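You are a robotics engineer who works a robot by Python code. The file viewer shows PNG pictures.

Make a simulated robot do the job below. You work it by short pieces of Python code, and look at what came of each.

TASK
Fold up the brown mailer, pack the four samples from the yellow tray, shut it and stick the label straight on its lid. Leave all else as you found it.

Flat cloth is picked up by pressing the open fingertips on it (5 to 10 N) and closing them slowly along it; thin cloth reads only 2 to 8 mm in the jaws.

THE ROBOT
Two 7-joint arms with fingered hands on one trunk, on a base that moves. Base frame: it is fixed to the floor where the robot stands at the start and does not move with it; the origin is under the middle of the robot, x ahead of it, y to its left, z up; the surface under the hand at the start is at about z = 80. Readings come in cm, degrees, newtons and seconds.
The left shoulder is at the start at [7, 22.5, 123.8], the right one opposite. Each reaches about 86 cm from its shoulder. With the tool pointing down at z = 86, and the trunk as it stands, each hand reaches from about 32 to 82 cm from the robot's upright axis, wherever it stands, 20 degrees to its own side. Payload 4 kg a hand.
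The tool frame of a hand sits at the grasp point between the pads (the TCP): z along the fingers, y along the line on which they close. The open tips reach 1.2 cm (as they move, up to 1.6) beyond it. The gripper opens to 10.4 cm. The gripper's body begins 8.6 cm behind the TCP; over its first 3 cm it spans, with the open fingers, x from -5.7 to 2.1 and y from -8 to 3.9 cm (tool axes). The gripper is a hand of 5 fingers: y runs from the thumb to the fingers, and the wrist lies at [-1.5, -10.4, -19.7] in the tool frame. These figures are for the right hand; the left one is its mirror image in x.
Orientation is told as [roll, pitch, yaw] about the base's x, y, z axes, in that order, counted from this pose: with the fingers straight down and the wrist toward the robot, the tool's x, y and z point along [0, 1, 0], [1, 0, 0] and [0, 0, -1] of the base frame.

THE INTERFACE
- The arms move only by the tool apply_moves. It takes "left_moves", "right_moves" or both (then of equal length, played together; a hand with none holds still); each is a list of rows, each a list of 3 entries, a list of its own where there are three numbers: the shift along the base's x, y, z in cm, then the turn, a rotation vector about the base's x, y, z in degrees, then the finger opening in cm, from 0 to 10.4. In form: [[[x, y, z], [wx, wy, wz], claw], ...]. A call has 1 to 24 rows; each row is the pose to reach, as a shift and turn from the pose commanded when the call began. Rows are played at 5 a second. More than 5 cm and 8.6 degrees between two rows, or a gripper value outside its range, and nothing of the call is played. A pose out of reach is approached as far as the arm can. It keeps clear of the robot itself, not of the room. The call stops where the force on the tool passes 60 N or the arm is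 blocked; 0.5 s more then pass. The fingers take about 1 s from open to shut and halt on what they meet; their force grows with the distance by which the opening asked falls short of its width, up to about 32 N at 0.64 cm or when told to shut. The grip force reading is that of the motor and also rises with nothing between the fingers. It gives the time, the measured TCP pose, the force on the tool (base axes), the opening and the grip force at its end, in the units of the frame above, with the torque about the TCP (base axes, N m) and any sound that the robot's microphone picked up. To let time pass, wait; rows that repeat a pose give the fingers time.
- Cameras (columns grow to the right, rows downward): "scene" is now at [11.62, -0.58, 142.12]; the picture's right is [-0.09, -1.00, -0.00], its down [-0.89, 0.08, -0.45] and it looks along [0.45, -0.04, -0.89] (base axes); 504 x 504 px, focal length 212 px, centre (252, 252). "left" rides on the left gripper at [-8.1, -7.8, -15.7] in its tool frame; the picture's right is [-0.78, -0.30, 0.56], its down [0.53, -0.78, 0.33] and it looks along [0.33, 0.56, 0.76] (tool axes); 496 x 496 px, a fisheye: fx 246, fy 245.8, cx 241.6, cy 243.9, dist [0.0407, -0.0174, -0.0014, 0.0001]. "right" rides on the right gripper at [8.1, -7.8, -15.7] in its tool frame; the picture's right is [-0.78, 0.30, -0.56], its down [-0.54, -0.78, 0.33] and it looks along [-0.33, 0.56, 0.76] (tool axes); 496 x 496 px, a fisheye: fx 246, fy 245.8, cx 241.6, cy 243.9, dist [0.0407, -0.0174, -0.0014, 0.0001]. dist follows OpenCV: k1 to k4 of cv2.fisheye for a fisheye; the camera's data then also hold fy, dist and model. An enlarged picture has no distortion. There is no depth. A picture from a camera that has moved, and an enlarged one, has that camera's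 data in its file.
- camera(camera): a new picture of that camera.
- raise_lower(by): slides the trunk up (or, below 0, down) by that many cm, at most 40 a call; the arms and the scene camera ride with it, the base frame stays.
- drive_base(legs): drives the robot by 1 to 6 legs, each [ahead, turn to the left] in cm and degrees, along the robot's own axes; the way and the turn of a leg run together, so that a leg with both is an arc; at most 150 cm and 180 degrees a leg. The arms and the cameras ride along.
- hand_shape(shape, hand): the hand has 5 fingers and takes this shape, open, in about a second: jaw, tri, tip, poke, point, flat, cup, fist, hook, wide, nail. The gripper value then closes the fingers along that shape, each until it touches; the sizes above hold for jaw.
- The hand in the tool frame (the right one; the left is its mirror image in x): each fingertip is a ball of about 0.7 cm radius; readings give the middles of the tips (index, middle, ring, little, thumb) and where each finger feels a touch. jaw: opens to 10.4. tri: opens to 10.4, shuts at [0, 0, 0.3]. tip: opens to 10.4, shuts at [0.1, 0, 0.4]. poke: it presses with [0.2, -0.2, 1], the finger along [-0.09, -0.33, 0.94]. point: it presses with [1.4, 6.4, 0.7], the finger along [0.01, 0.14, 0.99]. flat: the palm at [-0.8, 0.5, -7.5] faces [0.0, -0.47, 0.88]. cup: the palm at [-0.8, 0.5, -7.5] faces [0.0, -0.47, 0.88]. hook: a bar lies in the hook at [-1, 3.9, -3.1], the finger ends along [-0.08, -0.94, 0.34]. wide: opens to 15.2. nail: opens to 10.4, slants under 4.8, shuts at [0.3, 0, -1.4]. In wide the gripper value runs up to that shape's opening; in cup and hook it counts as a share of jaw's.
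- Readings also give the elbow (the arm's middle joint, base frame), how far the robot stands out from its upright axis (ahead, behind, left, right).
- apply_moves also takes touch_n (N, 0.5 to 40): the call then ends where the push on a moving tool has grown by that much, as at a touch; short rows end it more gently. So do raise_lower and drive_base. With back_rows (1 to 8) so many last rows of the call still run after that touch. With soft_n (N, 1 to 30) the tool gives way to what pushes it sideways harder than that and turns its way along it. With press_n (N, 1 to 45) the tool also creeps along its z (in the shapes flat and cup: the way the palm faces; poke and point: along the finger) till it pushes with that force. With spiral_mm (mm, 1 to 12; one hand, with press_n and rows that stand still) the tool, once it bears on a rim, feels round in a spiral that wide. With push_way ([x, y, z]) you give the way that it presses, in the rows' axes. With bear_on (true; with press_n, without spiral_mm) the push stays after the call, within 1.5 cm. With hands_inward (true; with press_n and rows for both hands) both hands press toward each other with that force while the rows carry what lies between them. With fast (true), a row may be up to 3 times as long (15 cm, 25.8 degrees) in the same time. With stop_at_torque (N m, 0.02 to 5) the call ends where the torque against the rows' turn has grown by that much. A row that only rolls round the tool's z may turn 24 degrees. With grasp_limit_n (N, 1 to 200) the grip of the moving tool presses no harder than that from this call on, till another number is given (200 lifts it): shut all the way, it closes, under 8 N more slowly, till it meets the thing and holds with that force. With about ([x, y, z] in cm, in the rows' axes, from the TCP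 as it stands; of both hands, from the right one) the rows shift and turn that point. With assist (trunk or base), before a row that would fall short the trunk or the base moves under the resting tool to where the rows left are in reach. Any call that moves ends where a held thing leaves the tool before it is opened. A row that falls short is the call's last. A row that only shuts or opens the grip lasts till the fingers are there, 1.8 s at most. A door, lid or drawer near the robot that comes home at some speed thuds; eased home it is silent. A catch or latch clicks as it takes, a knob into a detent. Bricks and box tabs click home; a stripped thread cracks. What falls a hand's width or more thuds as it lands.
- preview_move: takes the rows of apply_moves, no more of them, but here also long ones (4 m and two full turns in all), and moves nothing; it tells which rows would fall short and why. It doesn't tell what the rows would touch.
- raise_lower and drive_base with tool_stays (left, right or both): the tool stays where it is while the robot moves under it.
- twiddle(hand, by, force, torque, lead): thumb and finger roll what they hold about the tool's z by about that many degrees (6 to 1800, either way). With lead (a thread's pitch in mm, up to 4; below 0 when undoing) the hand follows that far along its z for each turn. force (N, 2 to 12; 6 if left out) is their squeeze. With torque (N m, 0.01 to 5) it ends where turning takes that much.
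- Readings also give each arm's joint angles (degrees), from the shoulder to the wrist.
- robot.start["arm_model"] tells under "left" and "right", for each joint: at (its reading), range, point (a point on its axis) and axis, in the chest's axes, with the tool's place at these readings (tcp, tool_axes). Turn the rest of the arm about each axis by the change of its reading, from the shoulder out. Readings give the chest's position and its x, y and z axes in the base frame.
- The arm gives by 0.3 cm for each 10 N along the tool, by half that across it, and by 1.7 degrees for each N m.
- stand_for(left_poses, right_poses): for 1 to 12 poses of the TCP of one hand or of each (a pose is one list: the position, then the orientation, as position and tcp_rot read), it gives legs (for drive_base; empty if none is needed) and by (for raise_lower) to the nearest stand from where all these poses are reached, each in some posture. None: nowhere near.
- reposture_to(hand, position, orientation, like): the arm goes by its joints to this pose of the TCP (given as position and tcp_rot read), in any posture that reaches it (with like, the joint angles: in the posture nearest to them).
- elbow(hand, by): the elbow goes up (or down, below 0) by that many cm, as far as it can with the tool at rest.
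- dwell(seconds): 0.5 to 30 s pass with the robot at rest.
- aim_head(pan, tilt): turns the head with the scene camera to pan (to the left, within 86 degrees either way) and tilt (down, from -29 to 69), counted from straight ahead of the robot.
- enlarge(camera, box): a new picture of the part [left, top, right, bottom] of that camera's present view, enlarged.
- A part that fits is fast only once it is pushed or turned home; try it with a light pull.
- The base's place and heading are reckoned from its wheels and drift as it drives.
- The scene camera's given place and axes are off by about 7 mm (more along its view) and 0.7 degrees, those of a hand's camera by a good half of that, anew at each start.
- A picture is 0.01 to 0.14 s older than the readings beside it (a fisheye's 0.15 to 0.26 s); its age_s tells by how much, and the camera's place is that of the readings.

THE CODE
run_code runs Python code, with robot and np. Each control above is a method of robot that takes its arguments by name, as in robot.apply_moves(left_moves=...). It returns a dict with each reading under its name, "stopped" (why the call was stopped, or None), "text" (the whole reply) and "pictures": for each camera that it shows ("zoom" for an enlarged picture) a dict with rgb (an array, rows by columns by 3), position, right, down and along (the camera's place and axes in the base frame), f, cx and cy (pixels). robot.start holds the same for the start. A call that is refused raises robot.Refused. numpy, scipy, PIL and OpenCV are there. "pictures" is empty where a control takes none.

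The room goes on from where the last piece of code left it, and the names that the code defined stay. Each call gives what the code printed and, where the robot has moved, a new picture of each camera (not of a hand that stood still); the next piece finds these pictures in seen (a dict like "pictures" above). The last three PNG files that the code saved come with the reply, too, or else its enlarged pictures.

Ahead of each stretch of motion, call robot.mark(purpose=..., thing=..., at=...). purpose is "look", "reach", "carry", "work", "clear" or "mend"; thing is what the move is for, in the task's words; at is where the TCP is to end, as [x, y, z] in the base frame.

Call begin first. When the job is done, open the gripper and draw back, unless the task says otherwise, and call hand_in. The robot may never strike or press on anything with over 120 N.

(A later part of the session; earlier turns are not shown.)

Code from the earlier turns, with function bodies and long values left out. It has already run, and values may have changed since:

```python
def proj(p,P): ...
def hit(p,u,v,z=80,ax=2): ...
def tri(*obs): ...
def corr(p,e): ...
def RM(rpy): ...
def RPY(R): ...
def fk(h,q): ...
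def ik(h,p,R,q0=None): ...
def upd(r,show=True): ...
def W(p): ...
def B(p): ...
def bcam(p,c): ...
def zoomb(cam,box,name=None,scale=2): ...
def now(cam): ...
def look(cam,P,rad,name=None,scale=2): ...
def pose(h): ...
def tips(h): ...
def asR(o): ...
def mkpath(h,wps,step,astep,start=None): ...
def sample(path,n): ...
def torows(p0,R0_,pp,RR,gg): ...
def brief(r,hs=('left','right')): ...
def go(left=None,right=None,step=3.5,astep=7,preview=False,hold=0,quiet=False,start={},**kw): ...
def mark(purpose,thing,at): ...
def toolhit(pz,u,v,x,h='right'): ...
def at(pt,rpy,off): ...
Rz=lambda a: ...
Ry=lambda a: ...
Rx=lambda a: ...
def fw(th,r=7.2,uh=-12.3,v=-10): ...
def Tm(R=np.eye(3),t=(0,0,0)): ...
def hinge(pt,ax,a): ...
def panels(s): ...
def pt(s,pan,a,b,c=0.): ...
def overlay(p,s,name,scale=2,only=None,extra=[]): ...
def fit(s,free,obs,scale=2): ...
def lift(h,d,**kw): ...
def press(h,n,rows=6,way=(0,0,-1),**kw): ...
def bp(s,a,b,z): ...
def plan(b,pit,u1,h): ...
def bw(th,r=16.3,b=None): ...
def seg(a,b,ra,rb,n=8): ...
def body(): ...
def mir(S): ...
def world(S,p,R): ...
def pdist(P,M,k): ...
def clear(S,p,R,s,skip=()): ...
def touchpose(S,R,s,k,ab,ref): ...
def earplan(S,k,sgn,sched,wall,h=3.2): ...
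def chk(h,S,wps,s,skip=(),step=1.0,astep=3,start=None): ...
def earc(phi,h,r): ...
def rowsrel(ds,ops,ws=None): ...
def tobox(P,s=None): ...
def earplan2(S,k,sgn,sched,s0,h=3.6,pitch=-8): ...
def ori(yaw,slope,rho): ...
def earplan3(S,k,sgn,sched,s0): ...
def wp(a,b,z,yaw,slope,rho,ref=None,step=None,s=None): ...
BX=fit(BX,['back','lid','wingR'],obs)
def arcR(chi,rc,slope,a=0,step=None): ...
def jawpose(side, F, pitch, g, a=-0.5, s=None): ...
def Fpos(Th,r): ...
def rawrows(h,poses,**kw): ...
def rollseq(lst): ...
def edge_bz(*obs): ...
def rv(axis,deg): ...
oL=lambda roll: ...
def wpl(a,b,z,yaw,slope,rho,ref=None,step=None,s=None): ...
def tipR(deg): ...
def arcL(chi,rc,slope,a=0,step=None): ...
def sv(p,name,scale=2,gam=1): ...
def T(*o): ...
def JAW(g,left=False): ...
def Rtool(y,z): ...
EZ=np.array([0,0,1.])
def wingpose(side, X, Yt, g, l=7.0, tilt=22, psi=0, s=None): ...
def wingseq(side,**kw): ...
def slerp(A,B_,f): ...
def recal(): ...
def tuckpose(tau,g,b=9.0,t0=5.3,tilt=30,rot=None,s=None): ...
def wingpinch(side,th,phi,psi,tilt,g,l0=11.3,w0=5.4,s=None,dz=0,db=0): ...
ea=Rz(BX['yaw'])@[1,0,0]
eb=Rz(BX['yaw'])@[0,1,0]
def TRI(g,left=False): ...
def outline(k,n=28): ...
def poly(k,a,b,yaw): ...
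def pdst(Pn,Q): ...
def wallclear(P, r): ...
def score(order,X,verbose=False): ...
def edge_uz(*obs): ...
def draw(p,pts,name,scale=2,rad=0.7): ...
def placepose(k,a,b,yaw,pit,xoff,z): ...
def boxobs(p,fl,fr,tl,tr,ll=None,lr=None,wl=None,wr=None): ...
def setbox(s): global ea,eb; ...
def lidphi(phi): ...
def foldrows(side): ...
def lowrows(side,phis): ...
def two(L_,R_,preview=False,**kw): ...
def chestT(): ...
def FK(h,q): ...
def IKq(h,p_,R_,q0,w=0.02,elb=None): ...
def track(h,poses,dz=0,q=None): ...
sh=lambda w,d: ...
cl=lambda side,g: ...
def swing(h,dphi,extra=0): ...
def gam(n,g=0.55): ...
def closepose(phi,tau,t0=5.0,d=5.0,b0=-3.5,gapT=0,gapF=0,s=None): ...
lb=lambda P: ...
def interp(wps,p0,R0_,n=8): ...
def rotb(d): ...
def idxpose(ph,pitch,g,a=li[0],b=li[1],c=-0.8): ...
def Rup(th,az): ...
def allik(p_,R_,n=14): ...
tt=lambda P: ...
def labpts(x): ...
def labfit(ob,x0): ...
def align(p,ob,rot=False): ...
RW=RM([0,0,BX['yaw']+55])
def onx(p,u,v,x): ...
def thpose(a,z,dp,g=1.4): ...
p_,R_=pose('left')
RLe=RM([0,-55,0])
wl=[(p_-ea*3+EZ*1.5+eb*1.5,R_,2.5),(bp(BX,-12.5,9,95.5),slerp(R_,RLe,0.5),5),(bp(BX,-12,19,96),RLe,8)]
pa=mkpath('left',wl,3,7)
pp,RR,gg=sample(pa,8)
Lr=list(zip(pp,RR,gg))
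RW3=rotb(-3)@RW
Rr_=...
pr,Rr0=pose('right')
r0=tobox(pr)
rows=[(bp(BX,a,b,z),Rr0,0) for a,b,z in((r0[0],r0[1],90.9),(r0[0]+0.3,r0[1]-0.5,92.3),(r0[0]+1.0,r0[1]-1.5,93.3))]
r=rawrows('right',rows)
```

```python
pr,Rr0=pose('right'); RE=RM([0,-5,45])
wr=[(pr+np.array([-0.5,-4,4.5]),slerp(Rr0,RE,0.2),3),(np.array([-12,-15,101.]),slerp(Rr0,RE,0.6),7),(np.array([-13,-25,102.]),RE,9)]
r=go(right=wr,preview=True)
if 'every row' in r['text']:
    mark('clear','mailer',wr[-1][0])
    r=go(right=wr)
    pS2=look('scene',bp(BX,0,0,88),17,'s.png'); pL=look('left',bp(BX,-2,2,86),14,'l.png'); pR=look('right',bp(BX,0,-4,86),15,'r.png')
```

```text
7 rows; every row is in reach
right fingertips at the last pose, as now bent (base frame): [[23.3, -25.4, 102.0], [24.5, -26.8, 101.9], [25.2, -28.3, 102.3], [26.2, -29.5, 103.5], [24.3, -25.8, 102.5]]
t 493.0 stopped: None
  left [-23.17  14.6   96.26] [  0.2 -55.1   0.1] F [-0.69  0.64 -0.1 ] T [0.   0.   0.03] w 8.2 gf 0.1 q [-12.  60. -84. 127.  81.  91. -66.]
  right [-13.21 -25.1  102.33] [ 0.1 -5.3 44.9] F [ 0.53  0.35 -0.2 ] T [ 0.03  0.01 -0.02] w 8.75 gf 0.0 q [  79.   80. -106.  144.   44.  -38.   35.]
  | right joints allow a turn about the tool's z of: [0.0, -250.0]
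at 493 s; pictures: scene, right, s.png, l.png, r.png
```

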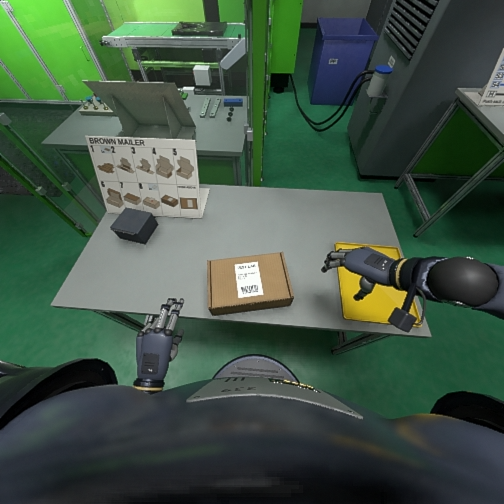

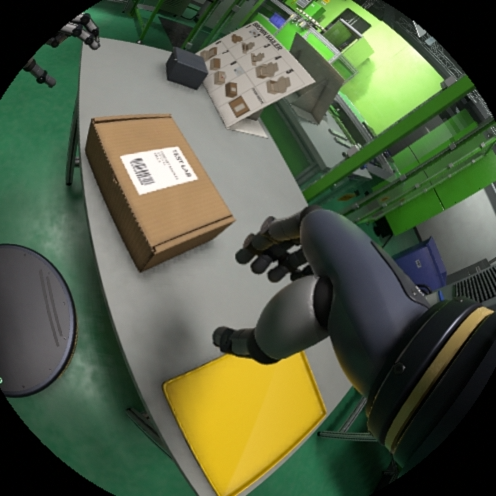

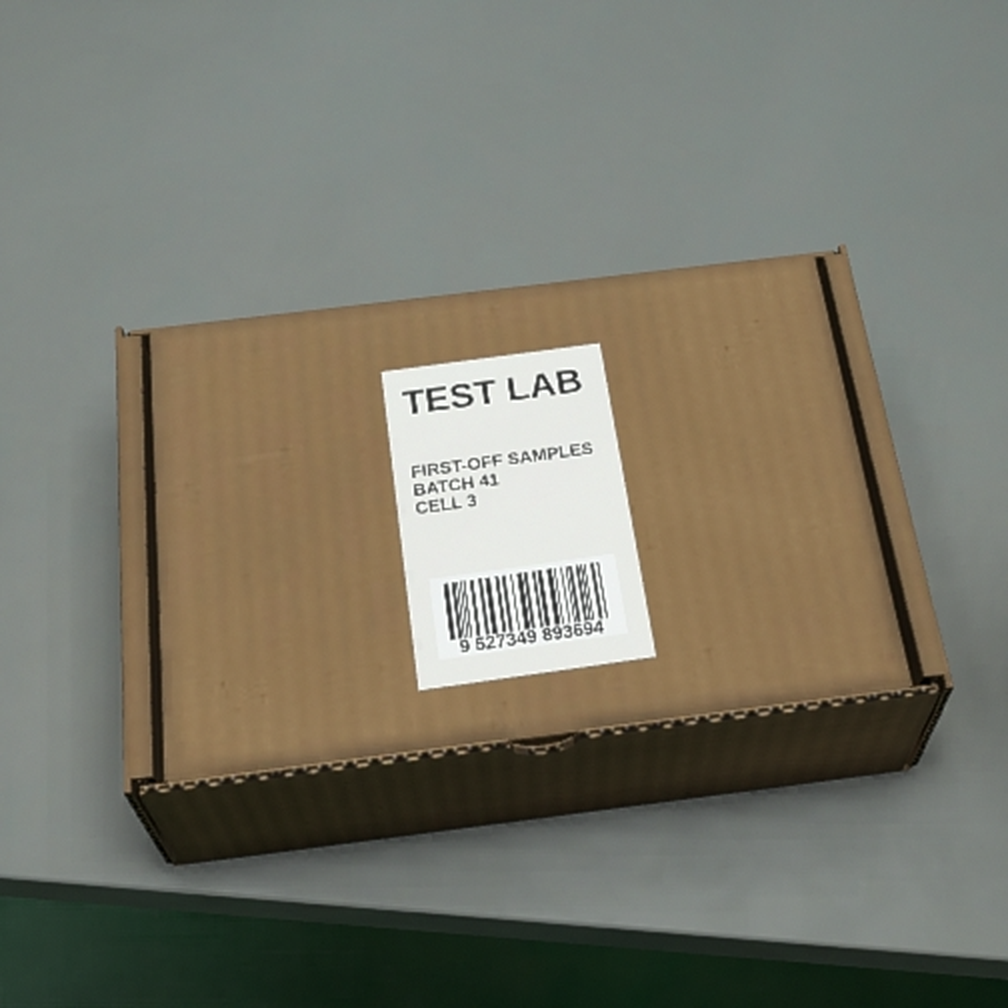

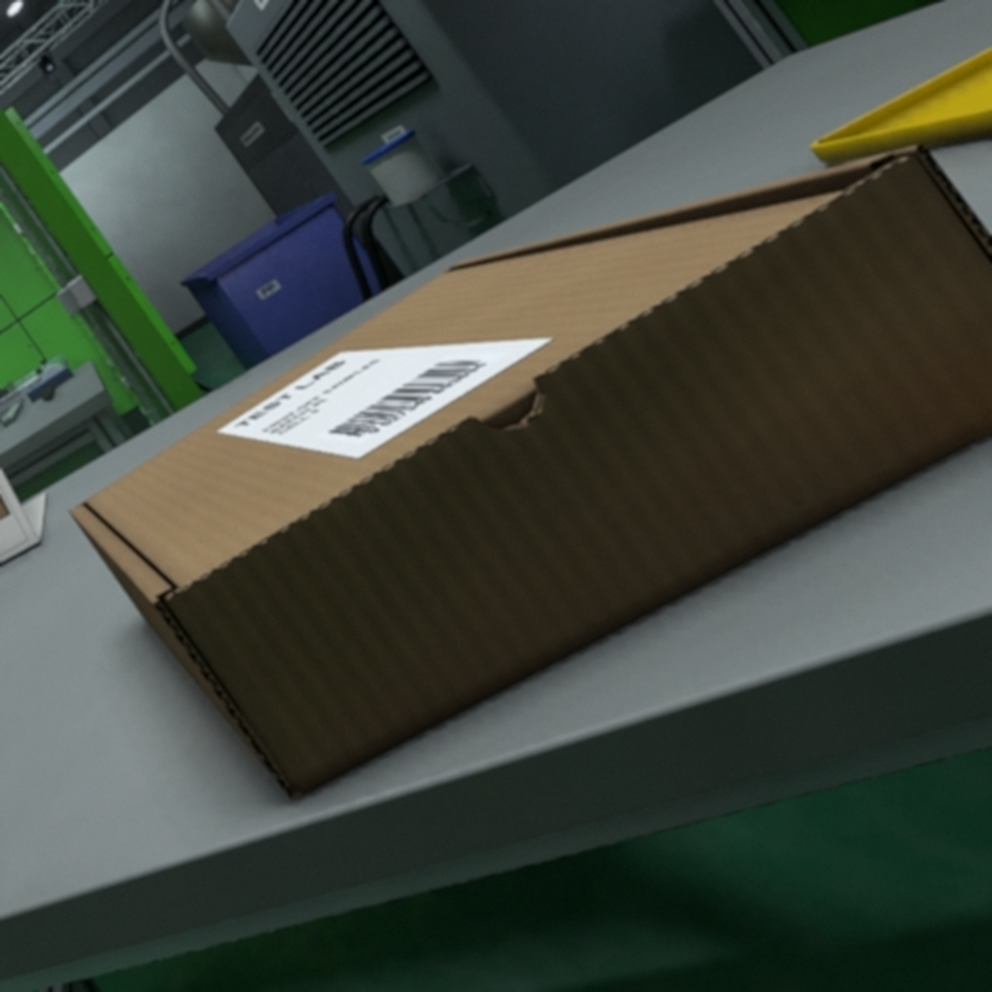

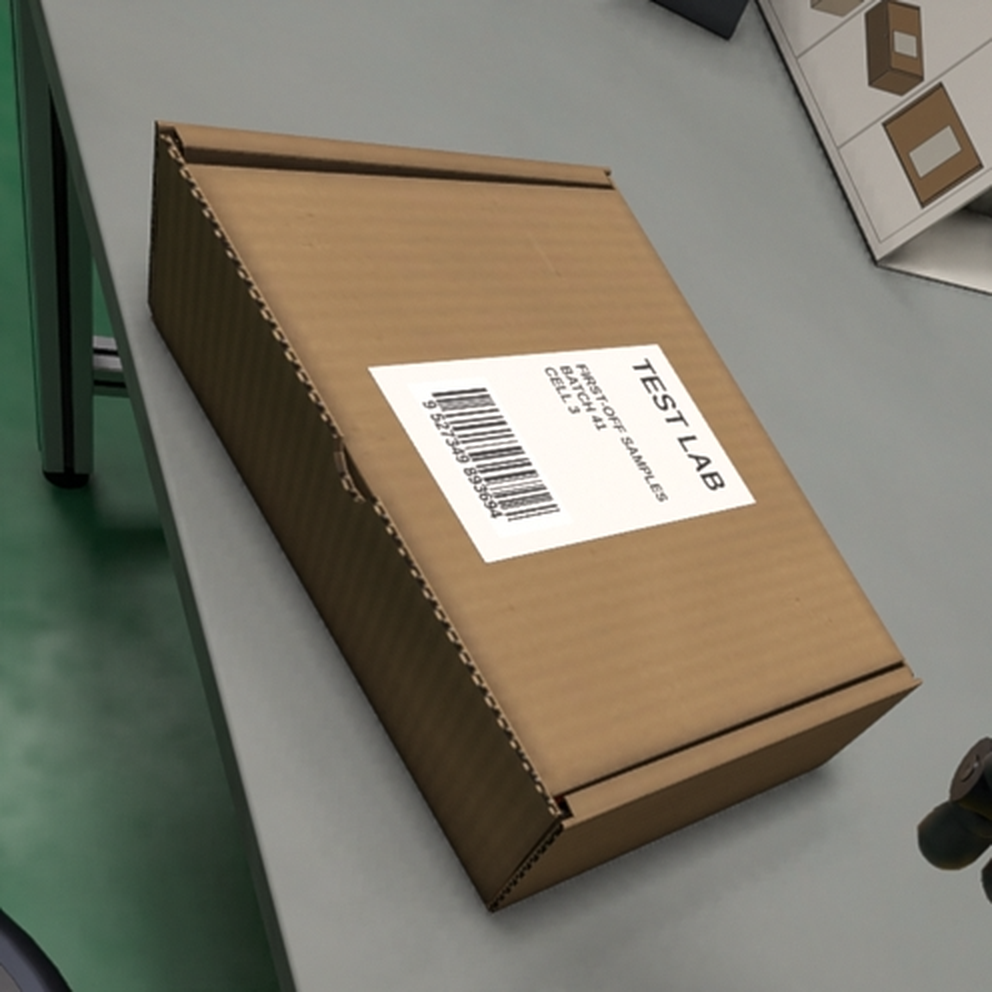

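```python
sS=fit(BX,['x','y','yaw'],[(pS2,'sideL',8.2,21.25,118,329),(pS2,'sideL',-8.2,21.25,126,782),(pS2,'floor',-8.2,12.85,172,863),(pS2,'floor',-8.2,-12.85,914,767),(pS2,'sideR',-8.2,-21.25,948,677),(pS2,'sideR',8.2,-21.25,843,247)])
setbox(sS)
C=np.array([tobox(hit(pS2,u/2,v/2,z)) for u,v,z in((381,371,88.5),(598,343,88.5),(655,657,88.2),(418,690,88.2))]); print(C)
print('long edges',[round(np.degrees(np.arctan2(*(C[i]-C[j])[[1,0]])),2) for i,j in((0,3),(1,2))],'short edges',[round(np.degrees(np.arctan2((C[j]-C[i])[0],(C[i]-C[j])[1])),2) for i,j in((0,1),(3,2))])
pA=look('scene',[12,42,86],16,'d.png')
print('dispenser base corners (was 8,41.3 / 18.3,39.4):',proj(pA,np.array([8,41.3,80.05]))*2,proj(pA,np.array([18.3,39.4,80.05]))*2,'board',proj(pA,np.array([23.5,20.7,80.05]))*2)
draw(pA,[np.array([8,41.3,80.05]),np.array([18.3,39.4,80.05])],'d.png')
pT=look('right',[-5,-45,81],18,'t.png')
```

```text
{'x': -7.45, 'y': -1.7, 'yaw': 11.91} res cm [0.1  0.16 0.09 0.2  0.15 0.08]
[[ 5.29  3.93 88.5 ]
 [ 5.4  -3.67 88.5 ]
 [-6.09 -3.88 88.2 ]
 [-6.2   3.75 88.2 ]]
long edges [np.float64(0.92), np.float64(1.07)] short edges [np.float64(0.85), np.float64(0.8)]
dispenser base corners (was 8,41.3 / 18.3,39.4): [577.15 750.17] [751.75 479.66] board [1380.33  385.94]
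at 493 s; pictures: d.png, t.png
```

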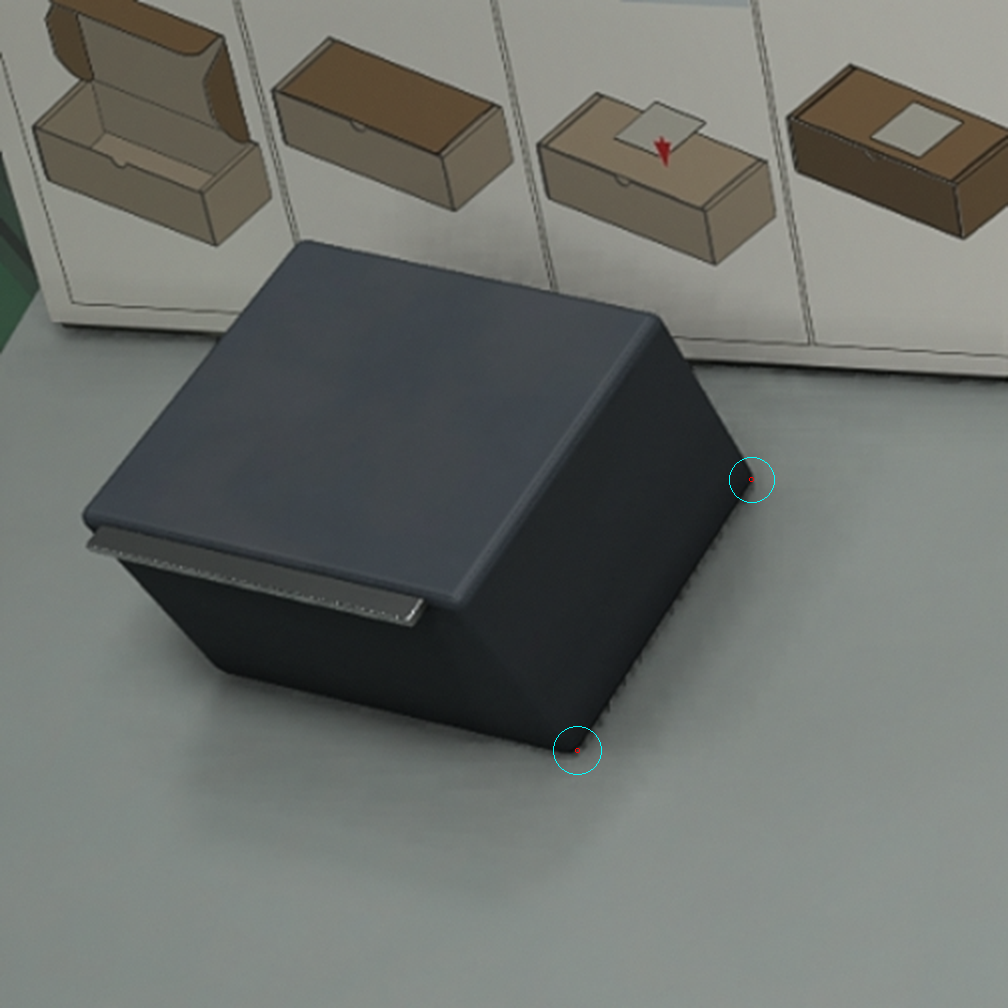

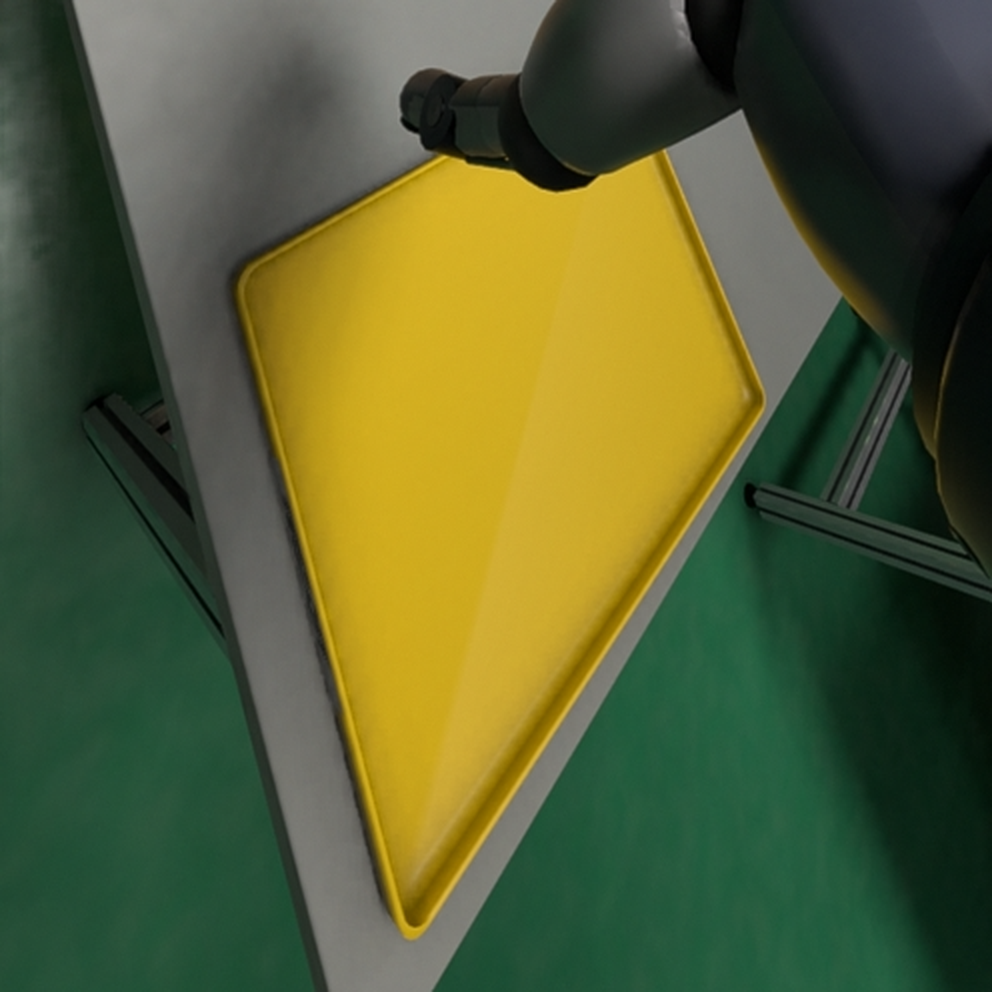

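Request:
hand_in()

```text
Handed in.
```

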